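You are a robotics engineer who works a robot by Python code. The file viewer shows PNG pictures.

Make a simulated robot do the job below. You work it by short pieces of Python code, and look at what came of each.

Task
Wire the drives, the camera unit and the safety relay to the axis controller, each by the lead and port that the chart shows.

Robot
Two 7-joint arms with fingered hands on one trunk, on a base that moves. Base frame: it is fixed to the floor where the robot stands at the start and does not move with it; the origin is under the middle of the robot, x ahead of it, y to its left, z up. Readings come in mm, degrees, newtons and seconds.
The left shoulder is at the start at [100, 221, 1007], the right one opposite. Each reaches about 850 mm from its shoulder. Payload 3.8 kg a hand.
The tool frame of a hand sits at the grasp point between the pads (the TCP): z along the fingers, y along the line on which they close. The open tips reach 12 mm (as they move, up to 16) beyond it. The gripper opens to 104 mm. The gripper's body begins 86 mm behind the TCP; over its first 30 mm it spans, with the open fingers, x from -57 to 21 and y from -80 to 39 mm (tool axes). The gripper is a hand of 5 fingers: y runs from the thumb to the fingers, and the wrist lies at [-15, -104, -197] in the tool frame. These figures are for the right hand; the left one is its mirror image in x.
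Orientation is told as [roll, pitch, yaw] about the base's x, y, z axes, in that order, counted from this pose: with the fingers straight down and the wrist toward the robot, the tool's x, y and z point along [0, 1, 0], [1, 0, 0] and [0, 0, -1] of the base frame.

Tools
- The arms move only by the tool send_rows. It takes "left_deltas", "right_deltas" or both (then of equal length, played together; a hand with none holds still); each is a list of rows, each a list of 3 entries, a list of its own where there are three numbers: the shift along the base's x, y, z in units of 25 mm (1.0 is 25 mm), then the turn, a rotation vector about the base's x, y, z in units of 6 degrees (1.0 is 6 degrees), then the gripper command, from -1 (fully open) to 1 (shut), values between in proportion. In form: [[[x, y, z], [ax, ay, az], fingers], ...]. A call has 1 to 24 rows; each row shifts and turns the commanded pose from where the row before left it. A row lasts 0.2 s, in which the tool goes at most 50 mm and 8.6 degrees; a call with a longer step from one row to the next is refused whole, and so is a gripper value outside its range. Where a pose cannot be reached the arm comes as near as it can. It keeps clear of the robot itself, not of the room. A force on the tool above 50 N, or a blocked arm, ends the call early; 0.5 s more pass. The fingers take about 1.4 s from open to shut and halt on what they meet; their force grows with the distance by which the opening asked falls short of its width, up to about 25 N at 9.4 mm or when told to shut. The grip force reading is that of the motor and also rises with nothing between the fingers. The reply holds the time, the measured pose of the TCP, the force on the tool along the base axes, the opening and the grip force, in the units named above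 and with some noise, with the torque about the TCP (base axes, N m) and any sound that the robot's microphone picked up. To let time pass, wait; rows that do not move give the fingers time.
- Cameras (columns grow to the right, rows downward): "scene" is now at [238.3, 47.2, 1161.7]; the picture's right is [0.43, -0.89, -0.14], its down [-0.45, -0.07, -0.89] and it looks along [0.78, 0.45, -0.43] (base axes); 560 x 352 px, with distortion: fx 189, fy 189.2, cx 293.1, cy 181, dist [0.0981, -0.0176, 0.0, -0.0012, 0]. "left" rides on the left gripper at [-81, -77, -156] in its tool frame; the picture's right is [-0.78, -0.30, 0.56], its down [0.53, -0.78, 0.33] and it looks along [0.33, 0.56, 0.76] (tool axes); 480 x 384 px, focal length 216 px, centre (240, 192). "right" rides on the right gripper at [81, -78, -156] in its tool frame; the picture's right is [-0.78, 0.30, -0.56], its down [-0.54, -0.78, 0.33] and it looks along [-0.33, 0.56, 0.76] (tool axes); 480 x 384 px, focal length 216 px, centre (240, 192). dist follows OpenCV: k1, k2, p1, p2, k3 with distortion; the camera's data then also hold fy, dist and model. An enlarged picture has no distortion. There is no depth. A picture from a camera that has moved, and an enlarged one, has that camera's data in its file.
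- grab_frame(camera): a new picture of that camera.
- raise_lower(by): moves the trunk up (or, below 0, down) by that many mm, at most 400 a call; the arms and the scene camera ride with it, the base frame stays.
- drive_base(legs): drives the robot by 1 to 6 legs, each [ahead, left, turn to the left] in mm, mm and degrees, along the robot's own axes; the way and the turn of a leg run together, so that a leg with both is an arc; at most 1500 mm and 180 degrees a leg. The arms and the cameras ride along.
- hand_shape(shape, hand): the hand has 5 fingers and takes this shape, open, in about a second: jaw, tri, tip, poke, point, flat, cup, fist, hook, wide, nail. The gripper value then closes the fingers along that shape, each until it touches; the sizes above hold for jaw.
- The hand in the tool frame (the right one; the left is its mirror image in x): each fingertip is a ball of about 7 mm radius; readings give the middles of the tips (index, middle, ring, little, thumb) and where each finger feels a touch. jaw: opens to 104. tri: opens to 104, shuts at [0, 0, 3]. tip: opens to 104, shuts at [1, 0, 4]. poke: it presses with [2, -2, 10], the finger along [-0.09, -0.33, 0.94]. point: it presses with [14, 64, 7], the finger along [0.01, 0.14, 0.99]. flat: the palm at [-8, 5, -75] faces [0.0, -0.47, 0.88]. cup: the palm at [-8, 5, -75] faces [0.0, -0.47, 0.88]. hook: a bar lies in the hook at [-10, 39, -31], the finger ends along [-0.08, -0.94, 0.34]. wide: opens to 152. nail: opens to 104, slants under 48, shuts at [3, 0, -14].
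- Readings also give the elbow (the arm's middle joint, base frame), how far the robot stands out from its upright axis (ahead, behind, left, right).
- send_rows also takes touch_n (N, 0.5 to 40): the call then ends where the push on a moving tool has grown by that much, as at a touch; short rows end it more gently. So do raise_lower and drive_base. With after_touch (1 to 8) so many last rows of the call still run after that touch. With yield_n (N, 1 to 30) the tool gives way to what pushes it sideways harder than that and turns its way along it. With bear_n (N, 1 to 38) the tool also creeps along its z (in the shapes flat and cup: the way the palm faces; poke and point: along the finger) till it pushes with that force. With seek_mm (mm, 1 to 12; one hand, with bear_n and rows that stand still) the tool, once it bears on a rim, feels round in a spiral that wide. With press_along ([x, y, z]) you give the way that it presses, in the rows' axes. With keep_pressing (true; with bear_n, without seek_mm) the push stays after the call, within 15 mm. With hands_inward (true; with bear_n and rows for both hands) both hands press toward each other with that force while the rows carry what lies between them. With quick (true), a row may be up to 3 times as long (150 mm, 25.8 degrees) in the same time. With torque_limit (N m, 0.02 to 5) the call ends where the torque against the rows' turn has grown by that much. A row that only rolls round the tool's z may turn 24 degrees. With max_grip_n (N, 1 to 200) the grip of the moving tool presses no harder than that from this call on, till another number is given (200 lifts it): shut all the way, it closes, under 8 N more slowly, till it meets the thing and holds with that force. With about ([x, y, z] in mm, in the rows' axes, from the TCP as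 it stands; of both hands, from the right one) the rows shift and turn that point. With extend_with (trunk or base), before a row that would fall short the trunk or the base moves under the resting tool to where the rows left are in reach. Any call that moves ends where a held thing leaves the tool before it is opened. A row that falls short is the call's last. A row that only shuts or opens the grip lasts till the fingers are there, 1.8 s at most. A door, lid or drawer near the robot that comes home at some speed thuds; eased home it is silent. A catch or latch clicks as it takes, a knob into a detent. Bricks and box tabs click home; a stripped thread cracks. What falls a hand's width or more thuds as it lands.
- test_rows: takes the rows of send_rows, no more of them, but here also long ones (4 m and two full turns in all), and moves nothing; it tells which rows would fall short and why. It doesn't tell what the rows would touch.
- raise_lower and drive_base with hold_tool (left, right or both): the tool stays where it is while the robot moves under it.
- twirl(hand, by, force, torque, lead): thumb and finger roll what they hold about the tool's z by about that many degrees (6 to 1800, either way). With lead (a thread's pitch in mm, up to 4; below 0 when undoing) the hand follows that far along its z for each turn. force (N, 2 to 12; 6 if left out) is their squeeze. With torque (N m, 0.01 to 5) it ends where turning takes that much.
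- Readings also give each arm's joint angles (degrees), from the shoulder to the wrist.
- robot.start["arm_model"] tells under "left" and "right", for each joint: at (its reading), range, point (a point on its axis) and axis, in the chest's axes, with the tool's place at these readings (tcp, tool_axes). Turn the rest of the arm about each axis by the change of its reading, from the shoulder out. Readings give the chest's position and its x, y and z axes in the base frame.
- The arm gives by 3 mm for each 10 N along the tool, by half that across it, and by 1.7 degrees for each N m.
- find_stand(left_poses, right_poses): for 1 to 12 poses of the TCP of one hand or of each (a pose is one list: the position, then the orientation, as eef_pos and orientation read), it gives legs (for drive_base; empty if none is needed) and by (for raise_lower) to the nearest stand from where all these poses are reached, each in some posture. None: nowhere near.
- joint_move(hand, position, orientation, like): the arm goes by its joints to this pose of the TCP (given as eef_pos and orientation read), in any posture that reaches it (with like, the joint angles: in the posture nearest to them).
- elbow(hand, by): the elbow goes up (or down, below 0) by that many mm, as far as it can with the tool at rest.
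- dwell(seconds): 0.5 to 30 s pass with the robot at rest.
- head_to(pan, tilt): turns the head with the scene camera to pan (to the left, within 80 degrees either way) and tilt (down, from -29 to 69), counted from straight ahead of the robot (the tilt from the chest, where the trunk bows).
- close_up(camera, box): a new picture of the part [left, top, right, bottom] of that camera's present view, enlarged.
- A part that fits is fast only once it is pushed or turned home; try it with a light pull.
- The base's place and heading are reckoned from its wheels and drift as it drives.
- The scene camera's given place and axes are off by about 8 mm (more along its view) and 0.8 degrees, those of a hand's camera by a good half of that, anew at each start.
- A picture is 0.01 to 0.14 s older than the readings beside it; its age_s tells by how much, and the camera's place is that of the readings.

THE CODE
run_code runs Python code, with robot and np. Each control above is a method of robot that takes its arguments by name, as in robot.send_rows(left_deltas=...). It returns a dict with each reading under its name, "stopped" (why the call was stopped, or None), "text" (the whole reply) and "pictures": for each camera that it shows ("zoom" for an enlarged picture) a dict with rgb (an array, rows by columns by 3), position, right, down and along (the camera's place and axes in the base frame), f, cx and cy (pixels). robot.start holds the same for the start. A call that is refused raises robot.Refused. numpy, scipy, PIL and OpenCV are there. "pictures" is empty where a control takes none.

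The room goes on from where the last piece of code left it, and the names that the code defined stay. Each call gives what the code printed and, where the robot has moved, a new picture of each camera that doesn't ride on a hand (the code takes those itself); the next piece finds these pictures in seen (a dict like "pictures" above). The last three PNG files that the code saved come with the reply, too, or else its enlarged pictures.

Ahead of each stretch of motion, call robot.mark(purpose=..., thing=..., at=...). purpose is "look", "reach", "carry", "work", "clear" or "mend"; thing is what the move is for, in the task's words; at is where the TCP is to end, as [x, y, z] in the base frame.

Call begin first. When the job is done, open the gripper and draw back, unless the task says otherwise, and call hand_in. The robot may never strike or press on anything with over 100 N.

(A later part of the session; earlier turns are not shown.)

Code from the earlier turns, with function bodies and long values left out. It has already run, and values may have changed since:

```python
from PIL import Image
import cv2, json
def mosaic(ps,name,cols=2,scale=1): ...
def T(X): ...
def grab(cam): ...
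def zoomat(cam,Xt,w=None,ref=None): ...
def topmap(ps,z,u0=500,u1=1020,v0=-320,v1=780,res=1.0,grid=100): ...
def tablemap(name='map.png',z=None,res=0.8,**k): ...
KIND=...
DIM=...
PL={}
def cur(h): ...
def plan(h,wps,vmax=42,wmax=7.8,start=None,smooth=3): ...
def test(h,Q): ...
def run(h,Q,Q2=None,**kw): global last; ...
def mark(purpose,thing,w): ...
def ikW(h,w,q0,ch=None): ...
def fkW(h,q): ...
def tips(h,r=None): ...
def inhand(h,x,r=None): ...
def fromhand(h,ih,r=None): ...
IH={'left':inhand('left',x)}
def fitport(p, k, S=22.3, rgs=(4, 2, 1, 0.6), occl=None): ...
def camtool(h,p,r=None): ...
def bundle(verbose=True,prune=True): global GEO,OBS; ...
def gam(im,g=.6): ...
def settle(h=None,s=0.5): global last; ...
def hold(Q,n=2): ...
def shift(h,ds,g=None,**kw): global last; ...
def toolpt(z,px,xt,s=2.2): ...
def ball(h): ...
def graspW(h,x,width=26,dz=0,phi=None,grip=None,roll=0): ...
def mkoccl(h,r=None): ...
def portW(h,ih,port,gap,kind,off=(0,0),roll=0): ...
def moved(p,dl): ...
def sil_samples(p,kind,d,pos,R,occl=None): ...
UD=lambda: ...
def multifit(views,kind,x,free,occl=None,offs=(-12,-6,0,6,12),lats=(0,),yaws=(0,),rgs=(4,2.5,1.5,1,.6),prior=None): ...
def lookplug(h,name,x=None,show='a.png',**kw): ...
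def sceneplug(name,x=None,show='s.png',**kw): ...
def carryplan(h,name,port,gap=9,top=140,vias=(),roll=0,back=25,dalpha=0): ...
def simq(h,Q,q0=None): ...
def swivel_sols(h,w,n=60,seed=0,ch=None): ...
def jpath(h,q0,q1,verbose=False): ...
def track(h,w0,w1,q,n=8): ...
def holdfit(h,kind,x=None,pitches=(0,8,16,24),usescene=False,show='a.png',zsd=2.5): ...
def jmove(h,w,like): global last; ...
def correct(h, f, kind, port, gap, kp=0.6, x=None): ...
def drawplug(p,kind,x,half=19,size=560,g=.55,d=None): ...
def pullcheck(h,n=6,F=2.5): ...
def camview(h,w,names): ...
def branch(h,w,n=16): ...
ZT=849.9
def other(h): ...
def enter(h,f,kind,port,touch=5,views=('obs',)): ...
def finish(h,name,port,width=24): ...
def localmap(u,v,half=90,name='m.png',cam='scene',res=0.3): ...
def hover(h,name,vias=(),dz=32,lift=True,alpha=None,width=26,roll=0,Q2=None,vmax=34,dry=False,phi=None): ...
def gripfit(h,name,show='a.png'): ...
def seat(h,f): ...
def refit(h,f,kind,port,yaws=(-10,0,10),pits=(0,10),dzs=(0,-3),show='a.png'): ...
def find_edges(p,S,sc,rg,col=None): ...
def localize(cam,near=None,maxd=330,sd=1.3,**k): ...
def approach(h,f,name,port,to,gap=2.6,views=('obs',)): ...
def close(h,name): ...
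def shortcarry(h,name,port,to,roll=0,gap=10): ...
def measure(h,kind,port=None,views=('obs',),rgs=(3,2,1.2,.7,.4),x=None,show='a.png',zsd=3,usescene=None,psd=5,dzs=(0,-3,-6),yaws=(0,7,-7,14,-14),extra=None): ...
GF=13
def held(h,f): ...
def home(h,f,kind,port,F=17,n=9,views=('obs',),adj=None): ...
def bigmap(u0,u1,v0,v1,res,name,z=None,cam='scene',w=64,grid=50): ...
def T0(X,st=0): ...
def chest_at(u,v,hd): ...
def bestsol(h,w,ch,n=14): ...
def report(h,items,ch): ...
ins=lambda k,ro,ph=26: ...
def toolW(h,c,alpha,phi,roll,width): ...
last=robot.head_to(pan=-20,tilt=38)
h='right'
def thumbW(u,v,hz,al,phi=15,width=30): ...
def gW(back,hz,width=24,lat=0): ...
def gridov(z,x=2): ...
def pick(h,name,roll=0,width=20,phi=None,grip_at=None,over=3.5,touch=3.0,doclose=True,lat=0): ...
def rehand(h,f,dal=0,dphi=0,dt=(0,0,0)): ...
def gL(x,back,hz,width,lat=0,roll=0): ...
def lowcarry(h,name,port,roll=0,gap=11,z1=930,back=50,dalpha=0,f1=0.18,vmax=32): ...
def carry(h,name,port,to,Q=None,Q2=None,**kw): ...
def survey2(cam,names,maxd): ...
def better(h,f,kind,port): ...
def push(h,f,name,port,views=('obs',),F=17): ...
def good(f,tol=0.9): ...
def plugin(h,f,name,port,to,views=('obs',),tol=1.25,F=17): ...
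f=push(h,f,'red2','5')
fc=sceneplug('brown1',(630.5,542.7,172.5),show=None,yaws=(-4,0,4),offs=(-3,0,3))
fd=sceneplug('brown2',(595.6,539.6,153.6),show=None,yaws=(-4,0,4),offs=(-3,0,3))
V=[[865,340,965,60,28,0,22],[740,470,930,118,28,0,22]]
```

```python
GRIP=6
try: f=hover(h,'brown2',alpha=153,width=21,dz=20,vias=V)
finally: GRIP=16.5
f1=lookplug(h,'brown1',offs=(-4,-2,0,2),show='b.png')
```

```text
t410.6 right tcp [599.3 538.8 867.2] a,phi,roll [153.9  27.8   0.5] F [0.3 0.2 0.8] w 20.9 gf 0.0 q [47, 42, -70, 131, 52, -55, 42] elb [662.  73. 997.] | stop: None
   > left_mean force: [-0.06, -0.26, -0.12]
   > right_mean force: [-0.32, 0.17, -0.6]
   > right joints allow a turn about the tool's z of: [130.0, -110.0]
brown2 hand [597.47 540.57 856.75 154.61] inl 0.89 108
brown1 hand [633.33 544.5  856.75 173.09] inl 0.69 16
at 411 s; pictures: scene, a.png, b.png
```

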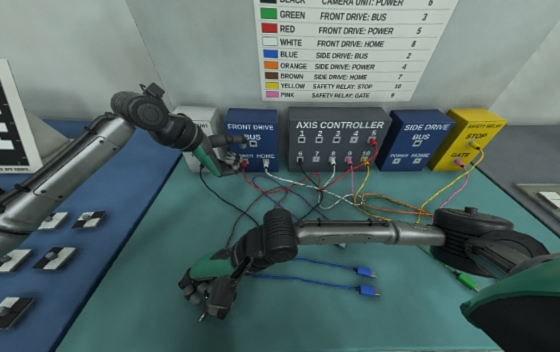

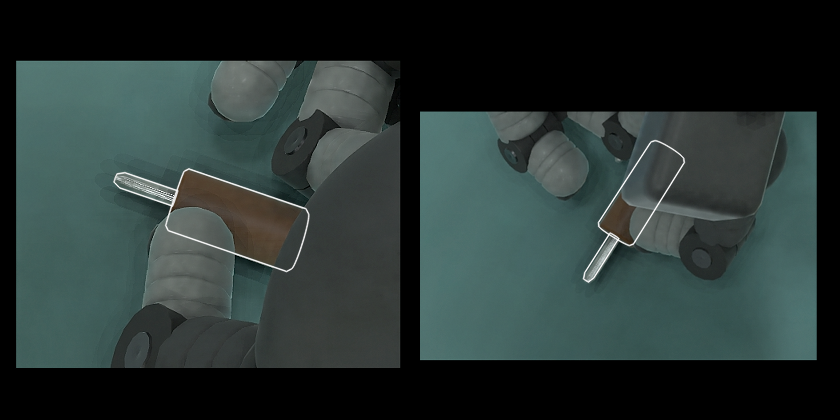

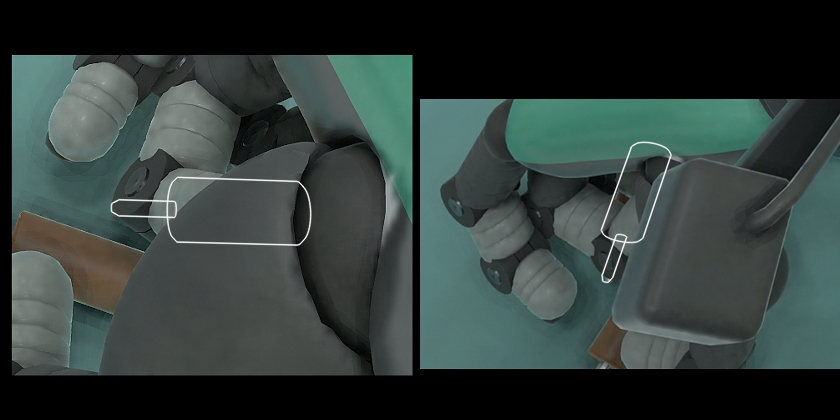

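```python
PL['brown1']=np.array([631.5,543.3,856.75,173,0,0]); x=PL['brown2']
W=[gL(x,5,12,21,1.5),gL(x,20,11.8,21,1.5),gL(x,17,11.3,21,0)]
Q=plan(h,W,vmax=[6,4,3],smooth=2); ex=np.repeat(W[-1][None],5,0); ex[:,2]-=np.arange(1,6)
run(h,np.r_[Q,ex],touch_n=3); settle()
f=lookplug(h,'brown2',offs=(-3,0,3),yaws=(-6,0,6)); print(gL(PL['brown2'],16.5,9.5,21)-cur(h),tips(h)[[0,4]]-[0,0,ZT])
```

```text
t412.1 right tcp [598.5 540.1 854.9] a,phi,roll [154.5  27.8  -0.1] F [-0.1 -0.6  2.5] w 21.4 gf 0.0 q [46, 42, -71, 130, 51, -53, 40] elb [656.  72. 990.] | stop: stopped in row 5 (right hand): the force on the tool changed by as much as was asked; the commanded pose now lies on the row's line, as far along as the tool got
   > right_touch: [-, -, [-33.1, 23.9, -27.4], -, -]
   > right joints allow a turn about the tool's z of: [130.0, -210.0]
   > stopped in row 5 (right hand): the force on the tool changed by as much as was asked; the commanded pose now lies on the row's line, as far along as the tool got
brown2 hand [598.12 538.87 856.75 153.95] inl 0.96 98
[10.29 -6.39 -9.66 -0.57  0.2   0.1   0.  ] [[609.08 554.58  18.3 ]
 [596.1  521.78  19.13]]
at 413 s; pictures: scene, a.png
```

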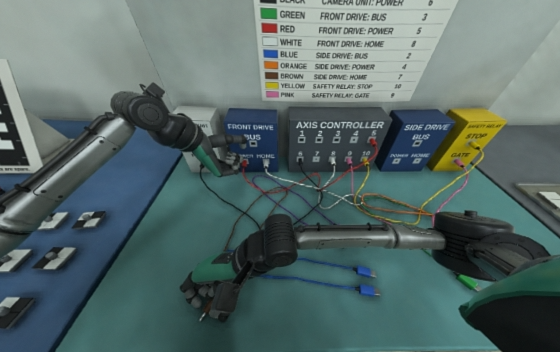

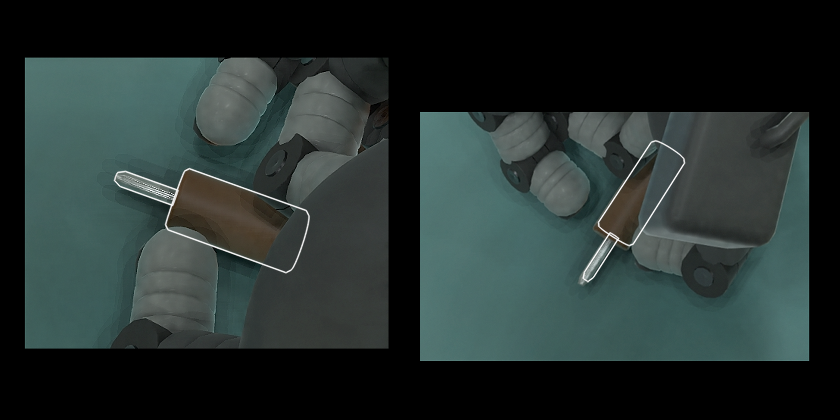

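```python
x=PL['brown1']; c=cur(h); a=c.copy(); a[2]+=11
mark('mend','brown lead plug',graspW(h,x))
W=[a,gL(x,16.5,30,26,0)]
run(h,hold(plan(h,W,vmax=[6,12]),3))
f=lookplug(h,'brown1',offs=(-4,0,4),lats=(-2,0,2),yaws=(-5,0,5))
zh=zoomat('right',[640,530,857],170); Image.fromarray(gam(np.array(topmap([zh],ZT+4,u0=580,u1=700,v0=470,v1=590,res=0.22,grid=20)),.7)).save('m.png')
```

```text
t415.0 right tcp [641.1 542.4 865.5] a,phi,roll [172.6  28.1   0.1] F [-0.8  0.5  1. ] w 25.1 gf 0.0 q [55, 37, -69, 114, 82, -58, 7] elb [ 687.  102. 1014.] | stop: None
   > left_mean force: [0.13, 0.21, 0.28]
   > right_mean force: [-0.22, -0.16, 0.4]
   > right joints allow a turn about the tool's z of: [160.0, -50.0]
brown1 hand [633.46 543.01 856.75 173.28] inl 0.95 124
at 415 s; pictures: scene, a.png, m.png
```

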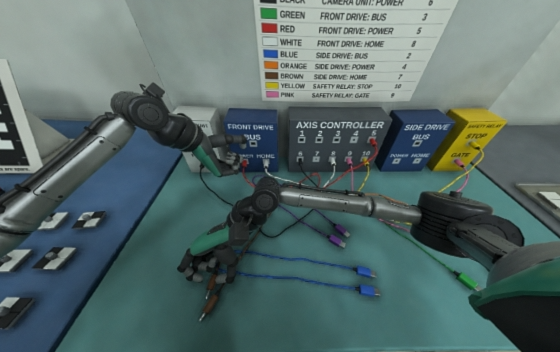

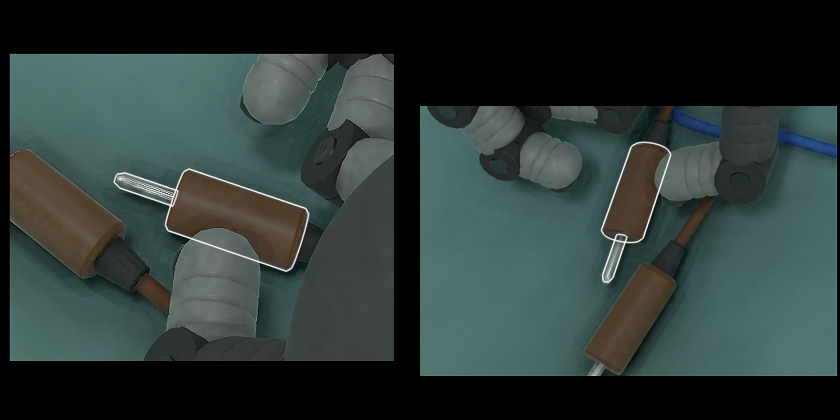

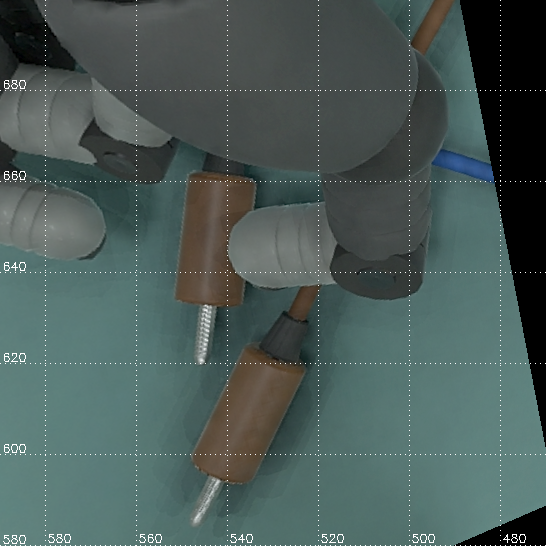

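```python
mark('reach','brown lead plug',graspW(h,PL['brown1']))
f=pick(h,'brown1',width=19,lat=-1)
def arcplan(h,name,port,vias,roll=0,gap=11,vmax=32):
    kind=KIND[name[:-1]]; wp=portW(h,IH[h],port,gap,kind,roll=roll); c=cur(h)
    a=c.copy(); a[2]+=20; e=wp.copy(); e[0]-=16; e[2]+=5
    V=[np.r_[v[:6],0.] for v in vias]
    return plan(h,[a]+V+[e,wp],vmax=[8]+[vmax-4]+[vmax]*(len(V)-1)+[22,8])
if f['held']:
    Q=arcplan(h,'brown1','7',[[700,500,925,140,28,0],[820,410,935,80,28,0],[915,300,930,18,28,2]],roll=2); print(len(Q),Q[-1]); test(h,Q); simq(h,Q)
```

```text
t417.8 right tcp [646.8 541.9 843.8] a,phi,roll [173.8  28.2   0.2] F [-0.6 -0.2  1.3] w 18.1 gf 0.0 q [54, 37, -70, 111, 83, -57, 2] elb [ 680.  103. 1008.] | stop: stopped in row 11 (right hand): the force on the tool changed by as much as was asked; the commanded pose now lies on the row's line, as far along as the tool got
   > right joints allow a turn about the tool's z of: [190.0, -50.0]
   > stopped in row 11 (right hand): the force on the tool changed by as much as was asked; the commanded pose now lies on the row's line, as far along as the tool got
ball heights [7.25 9.31]
t419.1 right tcp [646.8 541.8 843.7] a,phi,roll [173.7  28.1   0.2] F [-0.9 -1.1  1.5] w 7.8 gf 13.1 q [54, 37, -70, 111, 83, -57, 2] elb [ 680.  103. 1008.] | stop: None
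   > left_mean force: [-0.31, 0.07, 0.04]
   > right_mean force: [-0.16, -0.55, 1.59]
   > right_touch: [[3.6, 5.1, -12.4], -, -, -, [2.0, -7.6, -14.1]]
   > right joints allow a turn about the tool's z of: [190.0, -50.0]
t419.6 right tcp [646.9 541.8 843.7] a,phi,roll [173.7  28.1   0.2] F [ 0.4 -0.6  2.1] w 7.6 gf 13.1 q [54, 37, -70, 111, 83, -57, 2] elb [ 680.  103. 1008.] | stop: None
   > left_mean force: [0.29, 0.33, -0.02]
   > right_mean force: [-0.24, -0.61, 1.04]
   > right_touch: [[2.9, 5.4, -12.9], -, -, -, [2.5, -8.1, -14.0]]
ball heights [8.28 8.26]
grip [633.   541.22 857.33 176.09   1.61   0.  ] inl 0.96 103 in hand [18.51 -2.11 -5.56] yaw rel 2.4
pinch behind front 17.4 axis off tips [-0.02  0.26 -1.32]
[4.6, 9.8, -14.0] [2.5, -13.1, -15.0]
31 [964.34 277.92 895.52  -2.37  26.42   1.94   0.  ]
every row is in reach
right fingertips at the last pose, as now bent (base frame): [[789.0, 565.0, 910.0], [756.0, 569.0, 944.0], [738.0, 566.0, 942.0], [726.0, 563.0, 942.0], [781.0, 586.0, 911.0]]
0 [ 54.  36. -70. 110.  83. -57.   2.] err 0.0 elbow [ 681.  103. 1005.]
4 [ 55.  39. -68. 115.  81. -57.  10.] err 0.0 elbow [ 682.   90. 1016.]
8 [ 54.  53. -62. 130.  63. -54.  46.] err 0.1 elbow [ 664.   29. 1046.]
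12 [ 49.  60. -56. 137.  42. -62.  79.] err 0.1 elbow [ 643.   -2. 1057.]
16 [ 47.  58. -54. 137.  27. -80. 105.] err 0.0 elbow [ 644.    3. 1049.]
20 [  48.   52.  -53.  131.   21. -101.  123.] err 0.0 elbow [ 654.   26. 1033.]
24 [  68.   51.  -70.  117.   31. -112.  150.] err 0.2 elbow [ 692.   46. 1078.]
28 [  81.   44.  -86.   96.   44. -112.  167.] err 0.4 elbow [ 720.   84. 1108.]
30 [  81.   43.  -86.   94.   44. -111.  166.] err 0.1 elbow [ 721.   88. 1108.]
at 420 s; pictures: scene, a.png
```

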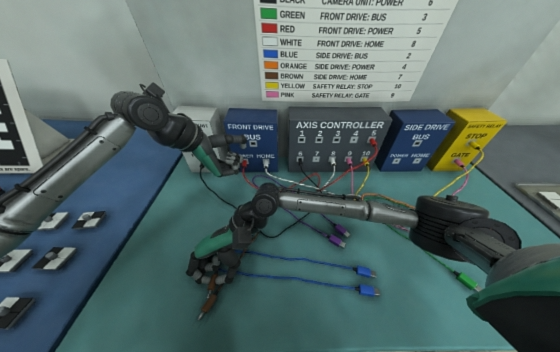

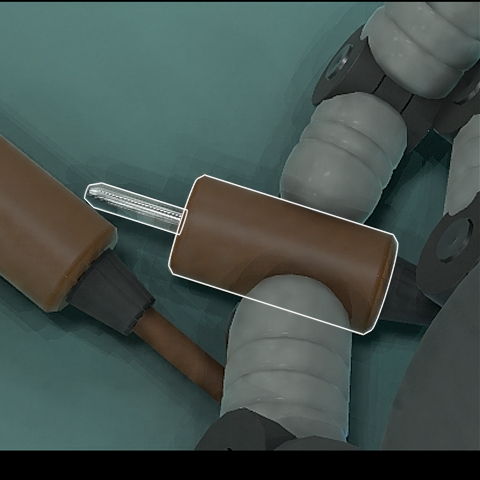

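```python
for al,ph,ro in [(-2,26,2),(-8,22,2),(-12,22,2),(-8,22,5),(-8,18,2),(-8,30,2)]:
    w=Q[-1].copy(); w[0]+=24; w[3:6]=al,ph,ro
    q,e=ikW(h,w,np.array([81,43,-86,94,44,-111,166.])); print((al,ph,ro),q.round(0),round(e,1))
zl=zoomat('left',[940,270,890],200); zs=zoomat('scene',[940,270,890],110)
a=gam(cv2.resize(zl['rgb'],None,fx=600/zl['rgb'].shape[0],fy=600/zl['rgb'].shape[0]),.7)[::-1,::-1]; b=gam(cv2.resize(zs['rgb'],None,fx=600/zs['rgb'].shape[0],fy=600/zs['rgb'].shape[0]),.7)
Image.fromarray(np.concatenate([a,b],1)).save('a.png')
```

```text
(-2, 26, 2) [  82.   41.  -86.   88.   44. -108.  162.] 0.0
(-8, 22, 2) [  82.   37.  -84.   81.   48. -111.  162.] 0.1
(-12, 22, 2) [  84.   36.  -86.   78.   50. -112.  165.] 0.0
(-8, 22, 5) [  82.   39.  -83.   83.   49. -109.  163.] 0.1
(-8, 18, 2) [  83.   36.  -84.   78.   50. -112.  158.] 0.3
(-8, 30, 2) [  81.   39.  -86.   86.   42. -111.  169.] 0.0
at 420 s; pictures: a.png
```

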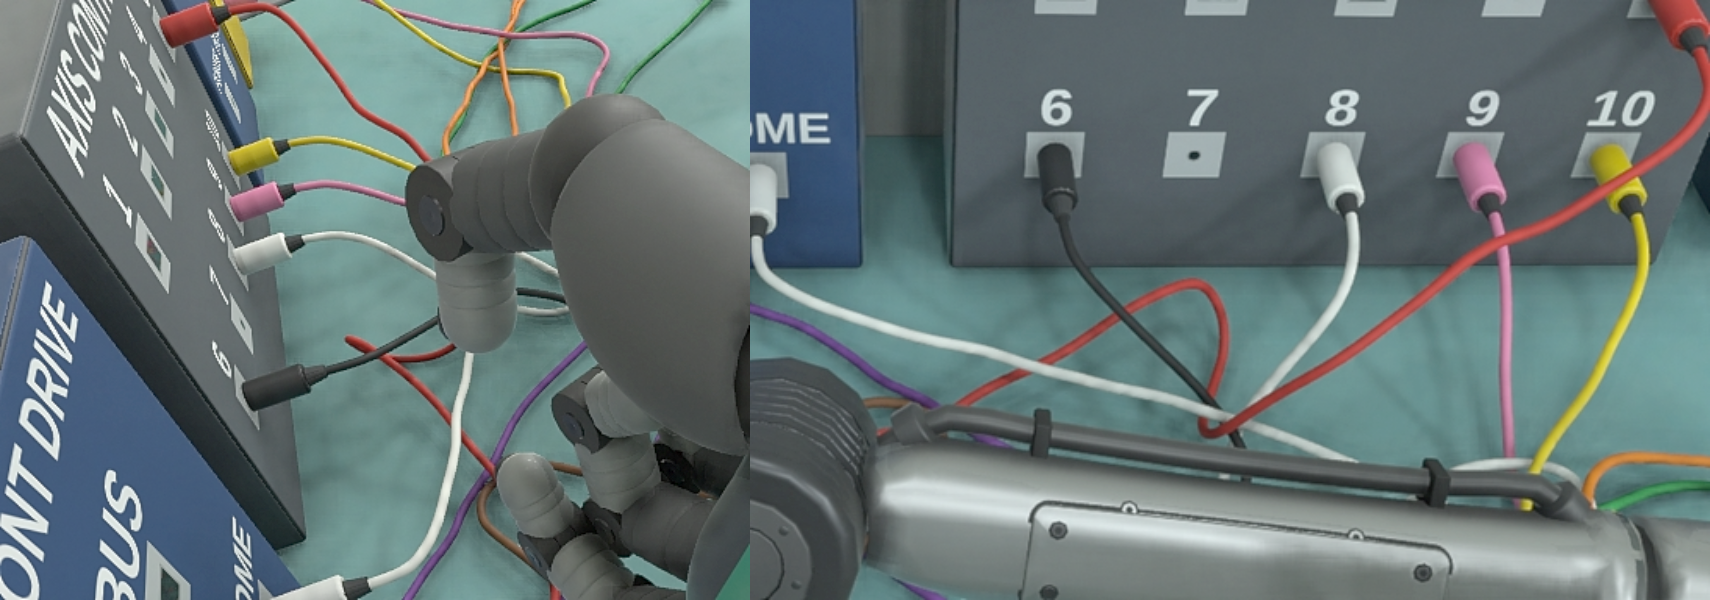

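```python
wp=portW(h,IH[h],'7',11,'jack',roll=2); c=cur(h); a=c.copy(); a[2]+=20; e=wp.copy(); e[0]-=7; e[2]+=16
Q=plan(h,[a,[700,500,925,140,28,0,0],[820,410,938,80,28,0,0],[925,295,938,14,28,2,0],e,wp],vmax=[8,28,32,32,18,7])
QL=plan('left',[np.array([905,528,1003,0,28,-72,26.])],vmax=8)
if carry(h,'brown1','7','axis controller port 7',Q=Q,Q2=QL,roll=2):
    f=measure(h,'jack','7',dzs=(0,-3,-6,3))
```

```text
t426.9 right tcp [964.1 277.9 894.4] a,phi,roll [-2.5 26.5  1.6] F [-0.5  0.2 -0.8] w 7.2 gf 12.6 q [75, 42, -78, 95, 38, -114, 163] elb [ 716.   88. 1088.] | stop: None
   > left_mean force: [0.2, -0.14, -0.28]
   > right_mean force: [-0.32, 0.4, -0.04]
   > right_touch: [[3.3, 5.5, -13.0], -, -, -, [2.7, -8.3, -12.7]]
   > left joints allow a turn about the tool's z of: [360.0, -60.0]
   > right joints allow a turn about the tool's z of: [10.0, -140.0]
t426.9 left tcp [ 905.8  526.8 1002.6] a,phi,roll [ -0.6  28.5 -72. ] F [ 0.4 -1.  -0.2] w 26.1 gf 0.1 q [64, 26, -48, 91, 72, -78, 146] elb [ 522.  787. 1038.] | stop: None
   > left_mean force: [0.2, -0.14, -0.28]
   > right_mean force: [-0.32, 0.4, -0.04]
   > right_touch: [[3.3, 5.5, -13.0], -, -, -, [2.7, -8.3, -12.7]]
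   > left joints allow a turn about the tool's z of: [360.0, -60.0]
   > right joints allow a turn about the tool's z of: [10.0, -140.0]
right local shift [ 0.61 -0.53  0.36] ['7', '2', '3', '4'] res 0.07
left local shift [-0.49  1.51  0.35] ['7', '2', '1', '3', '4', 'fBUS'] res 0.21
hand  [976.69 278.81 905.77   0.11   0.64   1.46] inl 0.98 101
all   [976.7  278.61 905.28   0.12   0.59   1.46] inl 0.95 182 sd [0.06 0.05 0.07 0.31 0.49]
TIP-PORT [-12.19  -0.9   -3.02] front -25.69
pinch behind front 15.8 axis off tips [ 0.04 -0.7  -3.88]
at 427 s; pictures: scene, a.png
```

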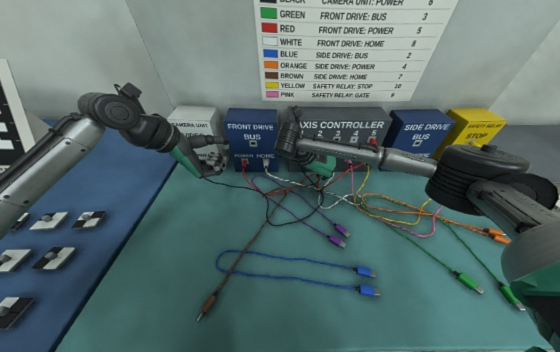

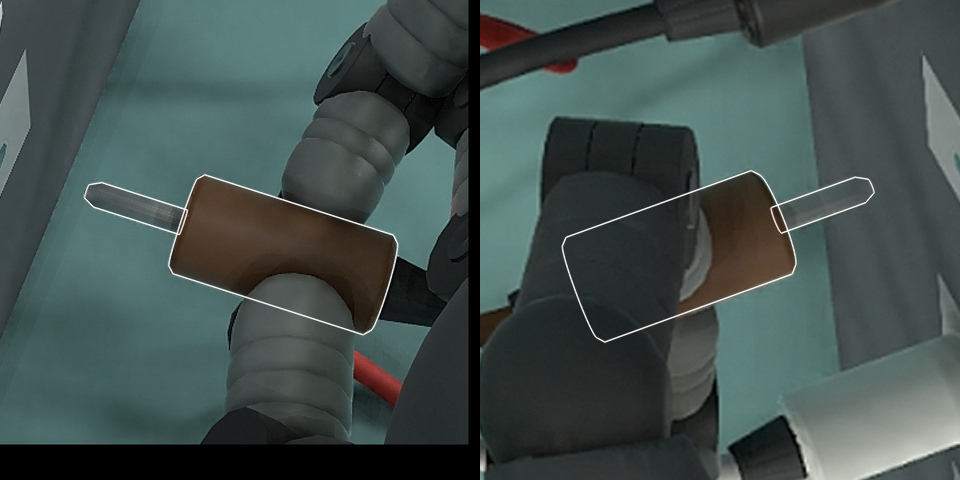

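```python
f=plugin(h,f,'brown1','7','axis controller port 7')
print(f.get('done'))
if f.get('done'): finish(h,'brown1','7',width=17); tablemap()
```

```text
step [ 9.68  0.95  3.29 -0.14 -0.59 -0.03  0.  ]
t428.8 right tcp [973.6 277.6 898.3] a,phi,roll [-2.5 26.   1.6] F [-0.2  0.1 -0.9] w 7.2 gf 13.7 q [76, 42, -78, 92, 39, -113, 161] elb [ 721.   94. 1088.] | stop: None
   > left_mean force: [-0.18, 0.0, -0.23]
   > right_mean force: [0.15, -0.15, -0.01]
   > right_touch: [[2.9, 5.8, -14.2], -, -, -, [3.0, -8.4, -12.7]]
   > right joints allow a turn about the tool's z of: [10.0, -140.0]
right local shift [ 0.16 -2.15 -0.07] ['7', '2', '3', '4'] res 0.09
left local shift [-0.43  1.57  0.36] ['7', '2', '1', '3', '4', 'fBUS'] res 0.22
hand  [986.97 281.26 909.52   0.27   0.55   1.49] inl 0.97 110
all   [986.93 281.12 909.18  -0.03  -0.22   1.49] inl 0.95 190 sd [0.05 0.05 0.07 0.27 0.42]
TIP-PORT [-2.42 -0.04  0.25] front -15.92
pinch behind front 16.4 axis off tips [-0.01  2.15 -3.69]
t431.3 right tcp [981.  278.3 898.6] a,phi,roll [-2.5 26.   1.6] F [ 0.2  0.7 -0.5] w 6.9 gf 13.3 q [76, 41, -78, 90, 38, -112, 160] elb [ 722.   96. 1089.] | stop: stopped in row 10 (right hand): the force on the tool changed by as much as was asked; the commanded pose now lies on the row's line, as far along as the tool got
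   > right_touch: [[3.2, 5.6, -13.2], -, -, -, [2.8, -8.2, -13.5]]
   > right joints allow a turn about the tool's z of: [10.0, -140.0]
   > stopped in row 10 (right hand): the force on the tool changed by as much as was asked; the commanded pose now lies on the row's line, as far along as the tool got
hand went in by 5.0 mean F [0.71 0.13 0.7 ]
right local shift [ 0.4  -1.36 -0.1 ] ['7', '2', '3', '4'] res 0.12
left local shift [-0.41  1.6   0.35] ['7', '2', '1', '3', '4', 'fBUS'] res 0.22
hand  [994.19 280.63 909.32   0.18   0.2    1.49] inl 0.97 72
all   [994.19 280.55 909.09   0.31   0.32   1.49] inl 0.94 126 sd [0.08 0.08 0.09 0.46 0.77]
TIP-PORT [5.08 0.26 0.26] front -8.42
pinch behind front 16.4 axis off tips [ 0.02  1.02 -4.46]
t433.9 right tcp [992.1 278.3 899.1] a,phi,roll [-2.6 25.9  1.5] F [-10.3  -0.4   0.5] w 6.4 gf 25.1 q [76, 40, -78, 87, 38, -111, 158] elb [ 722.  105. 1091.] | stop: None
   > left_mean force: [0.0, 0.07, -0.18]
   > right_mean force: [-9.02, -3.44, -0.34]
   > right_touch: [[2.8, 6.1, -11.8], -, -, -, [1.9, -7.9, -12.2]]
   > right joints allow a turn about the tool's z of: [20.0, -140.0]
   > heard: snap
right local shift [ 0.16 -3.67 -3.96] ['2', '3', '4'] res 1.88
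left local shift [-0.22  0.38 -0.19] ['2', '1', '3', '4', 'fBUS'] res 0.06
hand  [1003.15  279.27  908.26    0.31   -0.64    1.39] inl 0.98 46
all   [1003.29  279.67  909.19    0.96    0.93    1.39] inl 0.85 60 sd [0.12 0.18 0.32 0.71 1.42]
TIP-PORT [13.95 -2.78 -3.36] front 0.45
pinch behind front 15.2 axis off tips [ 0.07 -0.21 -4.36]
True
t436.0 right tcp [989.1 278.8 898. ] a,phi,roll [-2.5 25.9  1.6] F [ 3.3  0.3 -0.6] w 5.4 gf 24.6 q [76, 40, -77, 88, 38, -112, 158] elb [ 723.  104. 1089.] | stop: None
   > left_mean force: [-0.02, 0.01, 0.09]
   > right_mean force: [0.39, 0.1, -0.97]
   > right_touch: [[3.3, 4.7, -10.8], -, -, -, [4.4, -7.7, -10.9]]
   > right joints allow a turn about the tool's z of: [20.0, -140.0]
pull: hand moved -3.0, force 3.3
t437.5 right tcp [989.  278.9 899. ] a,phi,roll [-2.5 25.9  1.6] F [ 0.3  0.1 -0.6] w 17.5 gf 0.0 q [76, 40, -77, 88, 38, -112, 159] elb [ 721.  101. 1089.] | stop: None
   > left_mean force: [0.0, -0.02, -0.01]
   > right_mean force: [0.82, 0.04, -0.26]
   > right joints allow a turn about the tool's z of: [20.0, -140.0]
at 438 s; pictures: scene, a.png, map.png
```

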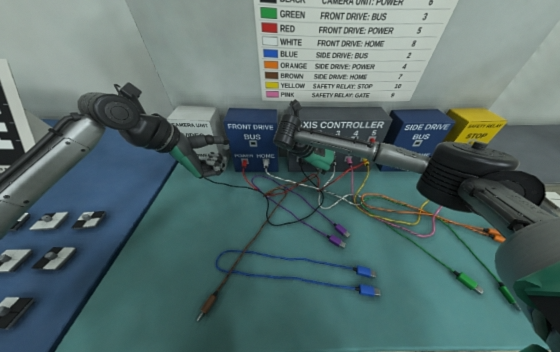

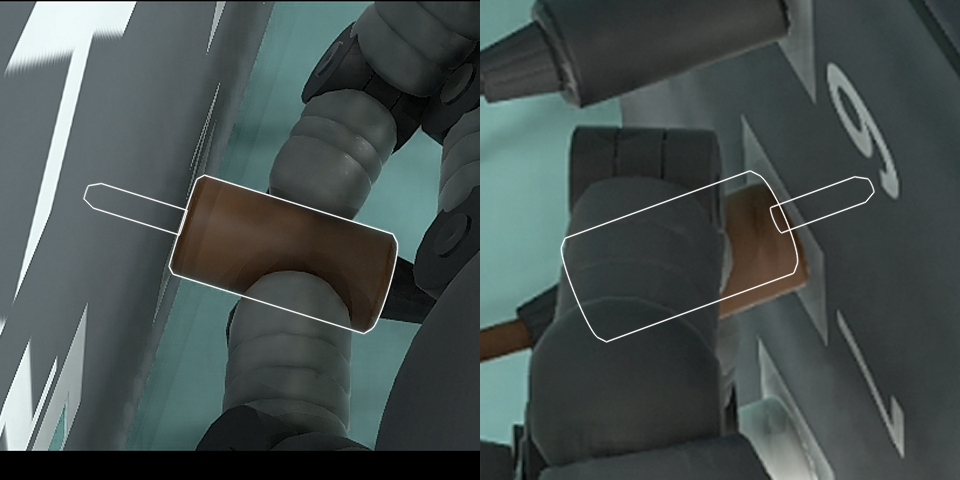

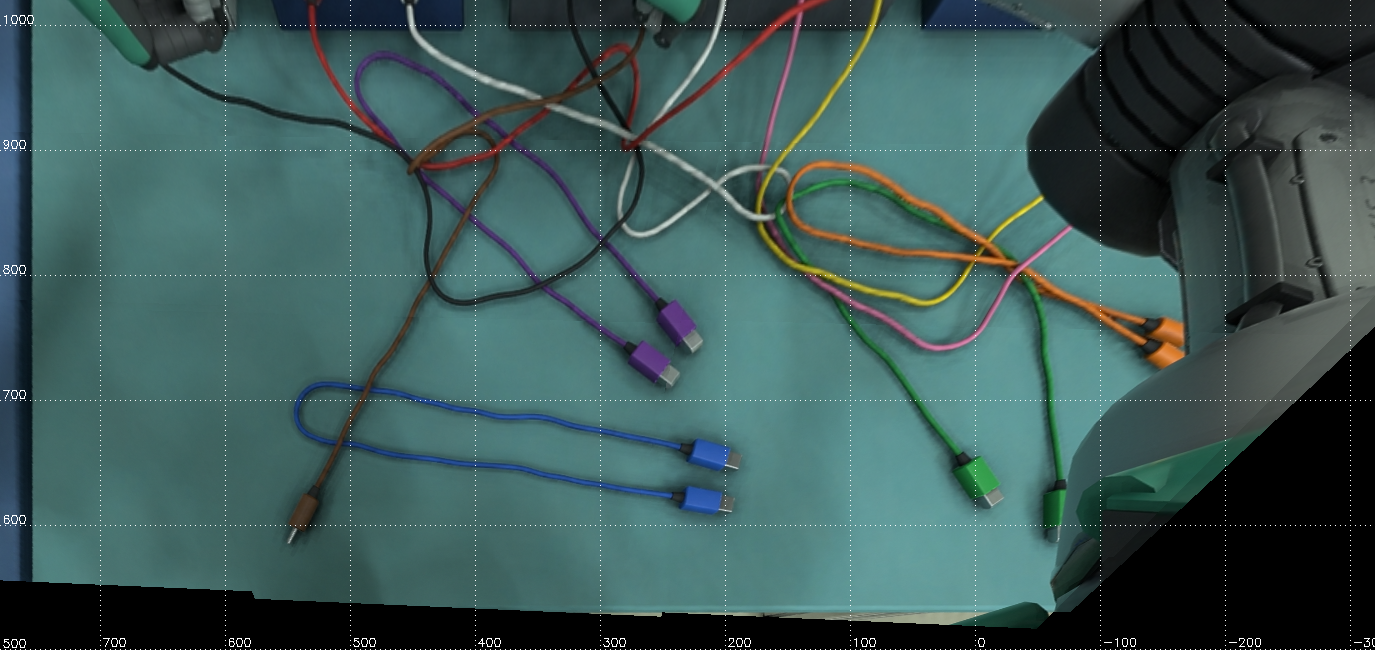

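```python
fd=sceneplug('brown2',(597,542,152),yaws=(-4,0,4),offs=(-3,0,3))
print('left cam',T(grab('left')['position']))
for wl in ([890,380,1000,0,28,-72,26.],[880,300,1000,0,28,-72,26.],[880,230,1000,0,28,-72,26.]):
    q,e=ikW('left',np.array(wl),np.array(last['left_joint angles'])); print(wl,q.round(0),round(e,1),fkW('left',q)[2][3].round(0))
c=cur(h); up=c.copy(); up[:3]+=[-6,0,30]; up[6]=17
V=[up,[900,320,945,35,28,0,22],[820,410,938,80,28,0,22],[720,480,925,122,28,0,22]]
hover(h,'brown2',alpha=153,width=22,dz=26,vias=V,lift=False,dry=True)
```

```text
brown2 scene [598.21 543.69 856.75 152.75] inl 0.83 181
left cam [ 905.62  668.62 1127.14]
[890, 380, 1000, 0, 28, -72, 26.0] [ 66.  11. -57.  92.  60. -76. 163.] 0.0 [ 562.  719. 1034.]
[880, 300, 1000, 0, 28, -72, 26.0] [ 66.  -0. -61.  88.  53. -76. 169.] 0.1 [ 579.  664. 1033.]
[880, 230, 1000, 0, 28, -72, 26.0] [ 64. -14. -59.  78.  45. -77. 169.] 0.3 [ 582.  596. 1031.]
every row is in reach
right fingertips at the last pose, as now bent (base frame): [[374.0, 727.0, 884.0], [397.0, 703.0, 910.0], [415.0, 697.0, 910.0], [428.0, 693.0, 911.0], [370.0, 695.0, 886.0]]
0 [  76.   40.  -77.   88.   38. -112.  158.] err 0.1 elbow [ 722.  102. 1089.]
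4 [  82.   49.  -83.  107.   40. -110.  154.] err 0.0 elbow [ 713.   61. 1118.]
8 [ 82.  60. -86. 129.  34. -96. 140.] err 0.0 elbow [ 685.   14. 1128.]
12 [ 82.  64. -89. 137.  33. -75. 121.] err 0.0 elbow [ 671.   -3. 1131.]
16 [ 83.  64. -92. 138.  39. -55.  98.] err 0.1 elbow [ 670.   -4. 1131.]
20 [ 85.  55. -97. 135.  53. -42.  71.] err 0.1 elbow [ 698.   33. 1125.]
24 [  83.   45. -102.  130.   55.  -37.   60.] err 0.3 elbow [ 719.   79. 1107.]
25 [  82.   44. -102.  130.   54.  -37.   61.] err 0.2 elbow [ 718.   81. 1104.]
at 438 s; pictures: scene, s.png
```

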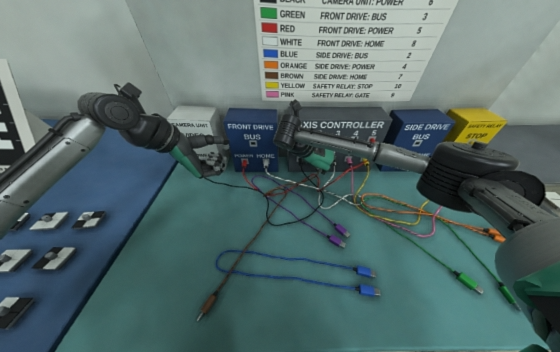

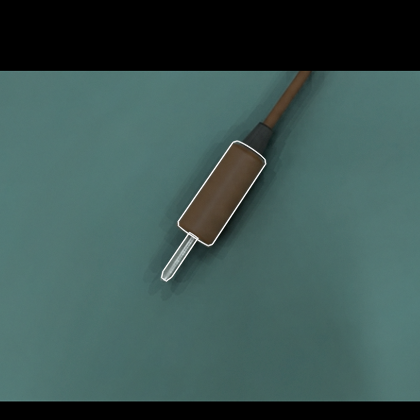

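```python
V=[[900,320,945,35,28,0,22],[820,410,938,80,28,0,22],[720,480,925,122,28,0,22]]
f=hover(h,'brown2',alpha=153,width=22,dz=24,vias=V)
if f is not None and f['inl']>0.85: f=pick(h,'brown2',width=22)
if f.get('held'):
    wp=portW(h,IH[h],'sHOME',11,'jack',roll=0); c=cur(h); a=c.copy(); a[2]+=20; e=wp.copy(); e[0]-=16; e[2]+=8
    Q=plan(h,[a,[720,480,920,122,28,0,0],[830,380,930,72,28,0,0],[880,200,945,28,28,0,0],[915,-30,935,3,28,0,0],e,wp],vmax=[8,28,32,32,30,18,7]); print(len(Q),wp); test(h,Q); simq(h,Q)
```

```text
t444.0 right tcp [607.7 538.5 868.3] a,phi,roll [152.5  28.    0. ] F [-0.3  0.1  0.5] w 20.3 gf 0.0 q [76, 45, -97, 130, 53, -39, 58] elb [ 711.   78. 1084.] | stop: None
   > left_mean force: [-0.05, -0.06, 0.18]
   > right_mean force: [-0.14, 0.27, 0.11]
   > right joints allow a turn about the tool's z of: [120.0, -20.0]
brown2 hand [597.52 543.53 856.75 153.13] inl 0.96 121
t447.0 right tcp [608.6 538.4 844.8] a,phi,roll [153.   27.9  -0.1] F [-0.1  0.3  0.1] w 21.7 gf 0.1 q [74, 44, -98, 128, 50, -37, 57] elb [ 710.   77. 1074.] | stop: stopped in row 12 (right hand): the force on the tool changed by as much as was asked; the commanded pose now lies on the row's line, as far along as the tool got
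   > right_touch: [-, [-12.0, 0.8, -24.4], -, -, -]
   > right joints allow a turn about the tool's z of: [130.0, -10.0]
   > stopped in row 12 (right hand): the force on the tool changed by as much as was asked; the commanded pose now lies on the row's line, as far along as the tool got
ball heights [7.45 9.01]
t449.3 right tcp [608.1 537.4 844.8] a,phi,roll [152.9  28.   -0.2] F [ 0.  -0.5  3.3] w 8.4 gf 12.5 q [73, 44, -98, 128, 50, -37, 57] elb [ 708.   77. 1075.] | stop: None
   > left_mean force: [0.11, -0.04, -0.13]
   > right_mean force: [0.33, 0.16, 3.67]
   > right_touch: [[3.5, 6.9, -12.8], -, -, -, [2.4, -8.7, -14.3]]
   > right joints allow a turn about the tool's z of: [130.0, -10.0]
t449.8 right tcp [607.9 537.6 844.9] a,phi,roll [152.9  28.   -0.2] F [-0.3 -0.3  2. ] w 8.7 gf 13.5 q [73, 44, -98, 128, 50, -37, 56] elb [ 707.   80. 1073.] | stop: None
   > left_mean force: [-0.09, 0.03, 0.14]
   > right_mean force: [-0.26, 0.19, 2.63]
   > right_touch: [[3.0, 5.7, -12.7], -, -, -, [2.8, -8.2, -14.0]]
ball heights [ 9.03 10.14]
grip [597.36 541.67 856.97 155.11   0.53   0.  ] inl 0.99 95 in hand [15.57 -1.11 -5.39] yaw rel 2.2
pinch behind front 15.4 axis off tips [ 0.37  0.86 -2.66]
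[3.1, 9.8, -14.2] [3.2, -12.7, -15.5]
37 [967.14 -71.68 886.84  -2.18  27.46  -0.02   0.  ]
every row is in reach
right fingertips at the last pose, as now bent (base frame): [[901.0, 234.0, 899.0], [866.0, 238.0, 933.0], [849.0, 235.0, 931.0], [836.0, 232.0, 930.0], [892.0, 256.0, 900.0]]
0 [ 73.  44. -98. 128.  50. -37.  57.] err 0.0 elbow [ 708.   77. 1074.]
4 [ 75.  48. -96. 131.  51. -40.  60.] err 0.3 elbow [ 705.   63. 1087.]
8 [ 76.  60. -88. 137.  45. -48.  80.] err 0.0 elbow [ 678.   10. 1109.]
12 [ 73.  67. -83. 140.  33. -63. 106.] err 0.0 elbow [ 656.  -16. 1117.]
16 [ 73.  70. -81. 139.  30. -81. 126.] err 0.0 elbow [ 646.  -27. 1123.]
20 [ 73.  79. -78. 137.  34. -93. 141.] err 0.0 elbow [ 611.  -56. 1142.]
24 [ 72.  91. -78. 131.  38. -88. 143.] err 0.0 elbow [ 562.  -82. 1167.]
28 [ 72.  98. -79. 119.  41. -82. 142.] err 0.0 elbow [ 532.  -92. 1181.]
32 [ 70.  93. -81. 104.  40. -77. 142.] err 0.4 elbow [ 556.  -84. 1167.]
36 [ 70.  88. -81.  97.  40. -76. 142.] err 0.0 elbow [ 575.  -76. 1157.]
at 450 s; pictures: scene, a.png
```

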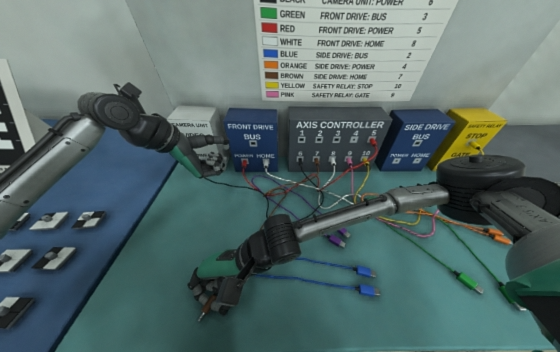

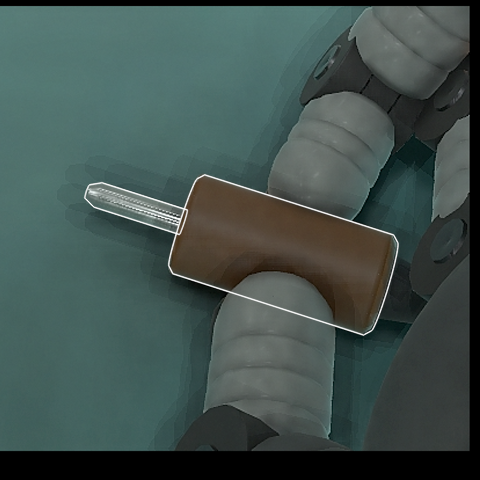

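```python
e=wp.copy(); e[0]-=10; e[2]+=14
Q=plan(h,[a,[720,480,920,122,28,0,0],[825,380,928,72,28,0,0],[868,190,938,28,28,0,0],[925,-45,935,2,28,0,0],e,wp],vmax=[8,28,32,30,26,16,7])
QL=plan('left',[np.array([880,265,1012,0,28,-72,26.])],vmax=17); print(len(Q),len(QL)); QL=np.r_[[QL[0]]*max(len(Q)-len(QL),0),QL]
t=test('left',QL)
if 'every row' in t['text'] and carry(h,'brown2','sHOME','side drive HOME',Q=Q,Q2=QL):
    f=measure(h,'jack','sHOME',dzs=(0,-3,-6,3))
```

```text
39 19
every row is in reach
left fingertips at the last pose, as now bent (base frame): [[703.0, 553.0, 998.0], [674.0, 560.0, 1029.0], [657.0, 552.0, 1031.0], [644.0, 549.0, 1032.0], [705.0, 541.0, 1037.0]]
t458.8 right tcp [966.9 -71.3 885. ] a,phi,roll [-1.9 27.4 -0.1] F [-0.2  0.5  0.3] w 8.1 gf 5.9 q [68, 88, -79, 97, 40, -75, 142] elb [ 568.  -74. 1158.] | stop: None
   > left_mean force: [0.12, 0.06, 0.33]
   > right_mean force: [-0.3, 0.78, 0.07]
   > right_touch: [[4.4, 4.5, -12.0], -, -, -, [1.7, -7.8, -13.8]]
   > left joints allow a turn about the tool's z of: [140.0, -30.0]
   > right joints allow a turn about the tool's z of: [70.0, -100.0]
t458.8 left tcp [ 881.1  262.5 1013.8] a,phi,roll [ -0.6  28.5 -71.9] F [-0.   0.2  0.2] w 26.1 gf 0.1 q [71, -5, -64, 83, 54, -74, 173] elb [ 596.  643. 1055.] | stop: None
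   > left_mean force: [0.12, 0.06, 0.33]
   > right_mean force: [-0.3, 0.78, 0.07]
   > right_touch: [[4.4, 4.5, -12.0], -, -, -, [1.7, -7.8, -13.8]]
   > left joints allow a turn about the tool's z of: [140.0, -30.0]
   > right joints allow a turn about the tool's z of: [70.0, -100.0]
right local shift [ 0.08 -2.03 -0.04] ['sHOME', 'sPOW'] res 0.10
left local shift [-0.91 -0.16 -0.08] ['sHOME', 'sPOW', 'sBUS', '4', '3', '2'] res 0.11
hand  [978.21 -69.83 897.07  -7.89   6.31   0.12] inl 0.96 106
all   [978.25 -70.07 896.55  -7.87   6.23   0.12] inl 0.97 188 sd [0.06 0.05 0.07 0.29 0.49]
TIP-PORT [-11.38  -2.94  -0.82] front -24.67
pinch behind front 14.5 axis off tips [ 0.59  0.94 -4.21]
at 459 s; pictures: scene, a.png
```

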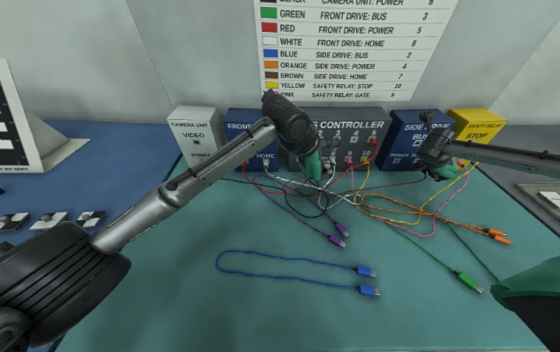

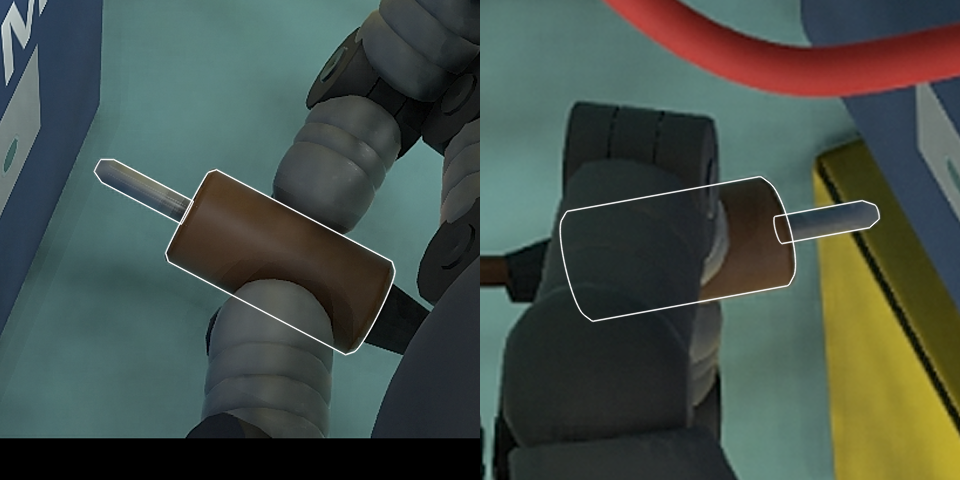

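```python
def approach(h,f,name,port,to,gap=2.6,views=('obs',),kp=1.0):
    kind=KIND[name[:-1]]; IH[h]=inhand(h,f['x']); c=cur(h)
    if f['x'][4]>0: kp=min(kp,max(c[4]-21.5,0)/f['x'][4])
    w=correct(h,f,kind,port,gap,kp=kp); w[3]+=360*np.round((c[3]-w[3])/360); print('step',w-c)
    mark('work',name[:-1]+' lead plug into '+to,w[:3]+[gap+DIM[kind][3],0,0])
    run(h,hold(plan(h,[w],vmax=3.5,wmax=2.5),4),max_grip_n=GF)
    f=measure(h,kind,port,views=views,zsd=2,psd=3,dzs=(0,-2.5,2.5,-5)); IH[h]=inhand(h,f['x']); return f
f=plugin(h,f,'brown2','sHOME','side drive HOME')
print(f.get('done'))
if f.get('done'): finish(h,'brown2','sHOME'); tablemap()
```

```text
step [ 7.92 -0.44  3.41  7.85 -5.87  0.62  0.  ]
t461.2 right tcp [975.8 -71.6 888.2] a,phi,roll [ 5.8 21.4  1. ] F [-0.5  0.7 -0.9] w 8.1 gf 5.9 q [69, 88, -77, 94, 45, -72, 127] elb [ 578.  -79. 1155.] | stop: None
   > left_mean force: [0.03, -0.16, 0.07]
   > right_mean force: [-0.25, 0.54, -0.36]
   > right_touch: [[4.1, 5.3, -12.5], -, -, -, [1.9, -7.8, -14.0]]
   > right joints allow a turn about the tool's z of: [100.0, -190.0]
right local shift [ 0.04 -1.71 -0.04] ['sHOME', 'sPOW', 'sBUS'] res 0.11
left local shift [-0.98 -0.15 -0.02] ['sHOME', 'sPOW', 'sBUS', '4', '3', '2'] res 0.12
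hand  [986.91 -69.1  898.07   1.87  -1.48   0.59] inl 0.99 104
all   [986.68 -68.64 899.14   2.91   0.92   0.59] inl 0.89 187 sd [0.07 0.05 0.07 0.3  0.5 ]
TIP-PORT [-2.8   1.34  0.5 ] front -16.28
pinch behind front 13.2 axis off tips [-0.    1.39 -4.32]
step [ 0.85 -0.1  -0.5  -2.91  0.    0.    0.  ]
t463.7 right tcp [974.5 -71.8 887.7] a,phi,roll [ 3.2 21.4  1. ] F [-0.2  0.4  0.4] w 8.1 gf 6.0 q [69, 87, -77, 93, 45, -75, 129] elb [ 579.  -69. 1156.] | stop: None
   > left_mean force: [-0.38, -0.03, 0.0]
   > right_mean force: [-0.5, 0.51, -0.15]
   > right_touch: [[4.5, 6.0, -13.1], -, -, -, [2.0, -7.8, -14.1]]
   > right joints allow a turn about the tool's z of: [90.0, -200.0]
right local shift [-1.66 -0.49  0.05] ['sHOME', 'sPOW', 'sBUS'] res 0.11
left local shift [-0.94 -0.2  -0.06] ['sHOME', 'sPOW', 'sBUS', '4', '3', '2'] res 0.11
hand  [989.11 -70.46 897.52   1.16   1.67   0.59] inl 0.99 102
all   [988.92 -70.08 898.38   1.     1.49   0.59] inl 0.86 181 sd [0.07 0.05 0.06 0.28 0.43]
TIP-PORT [-2.25  0.67 -0.02] front -15.74
pinch behind front 16.6 axis off tips [ 0.12  0.42 -4.79]
t466.6 right tcp [982.9 -72.5 886.7] a,phi,roll [ 3.2 21.4  1. ] F [-0.8  1.3 -0.4] w 7.3 gf 12.9 q [69, 86, -77, 91, 45, -74, 128] elb [ 590.  -72. 1151.] | stop: stopped in row 10 (right hand): the force on the tool changed by as much as was asked; the commanded pose now lies on the row's line, as far along as the tool got
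   > right_touch: [[4.8, 6.3, -12.3], -, -, -, [3.2, -8.1, -12.4]]
   > right joints allow a turn about the tool's z of: [100.0, -190.0]
   > stopped in row 10 (right hand): the force on the tool changed by as much as was asked; the commanded pose now lies on the row's line, as far along as the tool got
hand went in by 6.4 mean F [-0.87  0.95 -0.55]
right local shift [-1.33 -0.65  0.25] ['sHOME', 'sPOW', 'sBUS'] res 0.06
left local shift [-0.87 -0.18 -0.06] ['sHOME', 'sPOW', 'sBUS', '4', '3', '2'] res 0.12
hand  [995.82 -70.71 897.74   0.31   0.9    0.59] inl 0.95 62
all   [995.73 -70.46 898.34   0.52   1.61   0.59] inl 0.90 110 sd [0.06 0.07 0.1  0.4  0.7 ]
TIP-PORT [4.9  0.01 0.17] front -8.6
pinch behind front 15.2 axis off tips [ 0.1   0.92 -4.02]
t469.3 right tcp [990.8 -73.3 887.3] a,phi,roll [ 3.1 21.3  0.9] F [-9.3  1.  -0.9] w 6.4 gf 24.3 q [69, 83, -76, 88, 45, -75, 127] elb [ 595.  -65. 1147.] | stop: None
   > left_mean force: [0.23, 0.08, -0.03]
   > right_mean force: [-10.78, -1.95, -0.72]
   > right_touch: [[3.9, 4.9, -11.3], -, -, -, [3.4, -8.4, -12.7]]
   > right joints allow a turn about the tool's z of: [90.0, -80.0]
   > heard: snap
right no port seen
left local shift [-1.81 -0.32 -0.78] ['sPOW', 'sBUS', '4', '3', '2', '1'] res 0.35
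hand  [1003.65  -69.19  898.54    1.35    0.05    0.49] inl 0.86 51
all   [1003.49  -68.69  899.91    1.53    1.22    0.49] inl 0.61 84 sd [0.15 0.17 0.27 0.93 1.81]
TIP-PORT [13.98  2.67  1.39] front 0.49
pinch behind front 15.8 axis off tips [-0.02  2.52 -2.11]
True
t471.4 right tcp [990.5 -71.2 888.2] a,phi,roll [ 3.3 21.3  1. ] F [ 4.6  1.4 -1. ] w 5.1 gf 25.3 q [69, 84, -76, 89, 45, -75, 127] elb [ 591.  -65. 1147.] | stop: None
   > left_mean force: [0.02, -0.22, -0.13]
   > right_mean force: [0.45, 0.95, -0.98]
   > right_touch: [[5.2, 5.3, -9.9], -, -, -, [4.3, -7.7, -10.8]]
   > right joints allow a turn about the tool's z of: [90.0, -130.0]
pull: hand moved -0.4, force 4.6
t473.8 right tcp [990.3 -71.1 888.6] a,phi,roll [ 3.2 21.4  1. ] F [ 0.4 -0.4 -0.4] w 25.3 gf 0.0 q [69, 84, -76, 89, 45, -75, 127] elb [ 591.  -65. 1147.] | stop: None
   > left_mean force: [-0.11, -0.1, -0.07]
   > right_mean force: [0.63, 0.38, 0.11]
   > right joints allow a turn about the tool's z of: [90.0, -90.0]
at 474 s; pictures: scene, a.png, map.png
```

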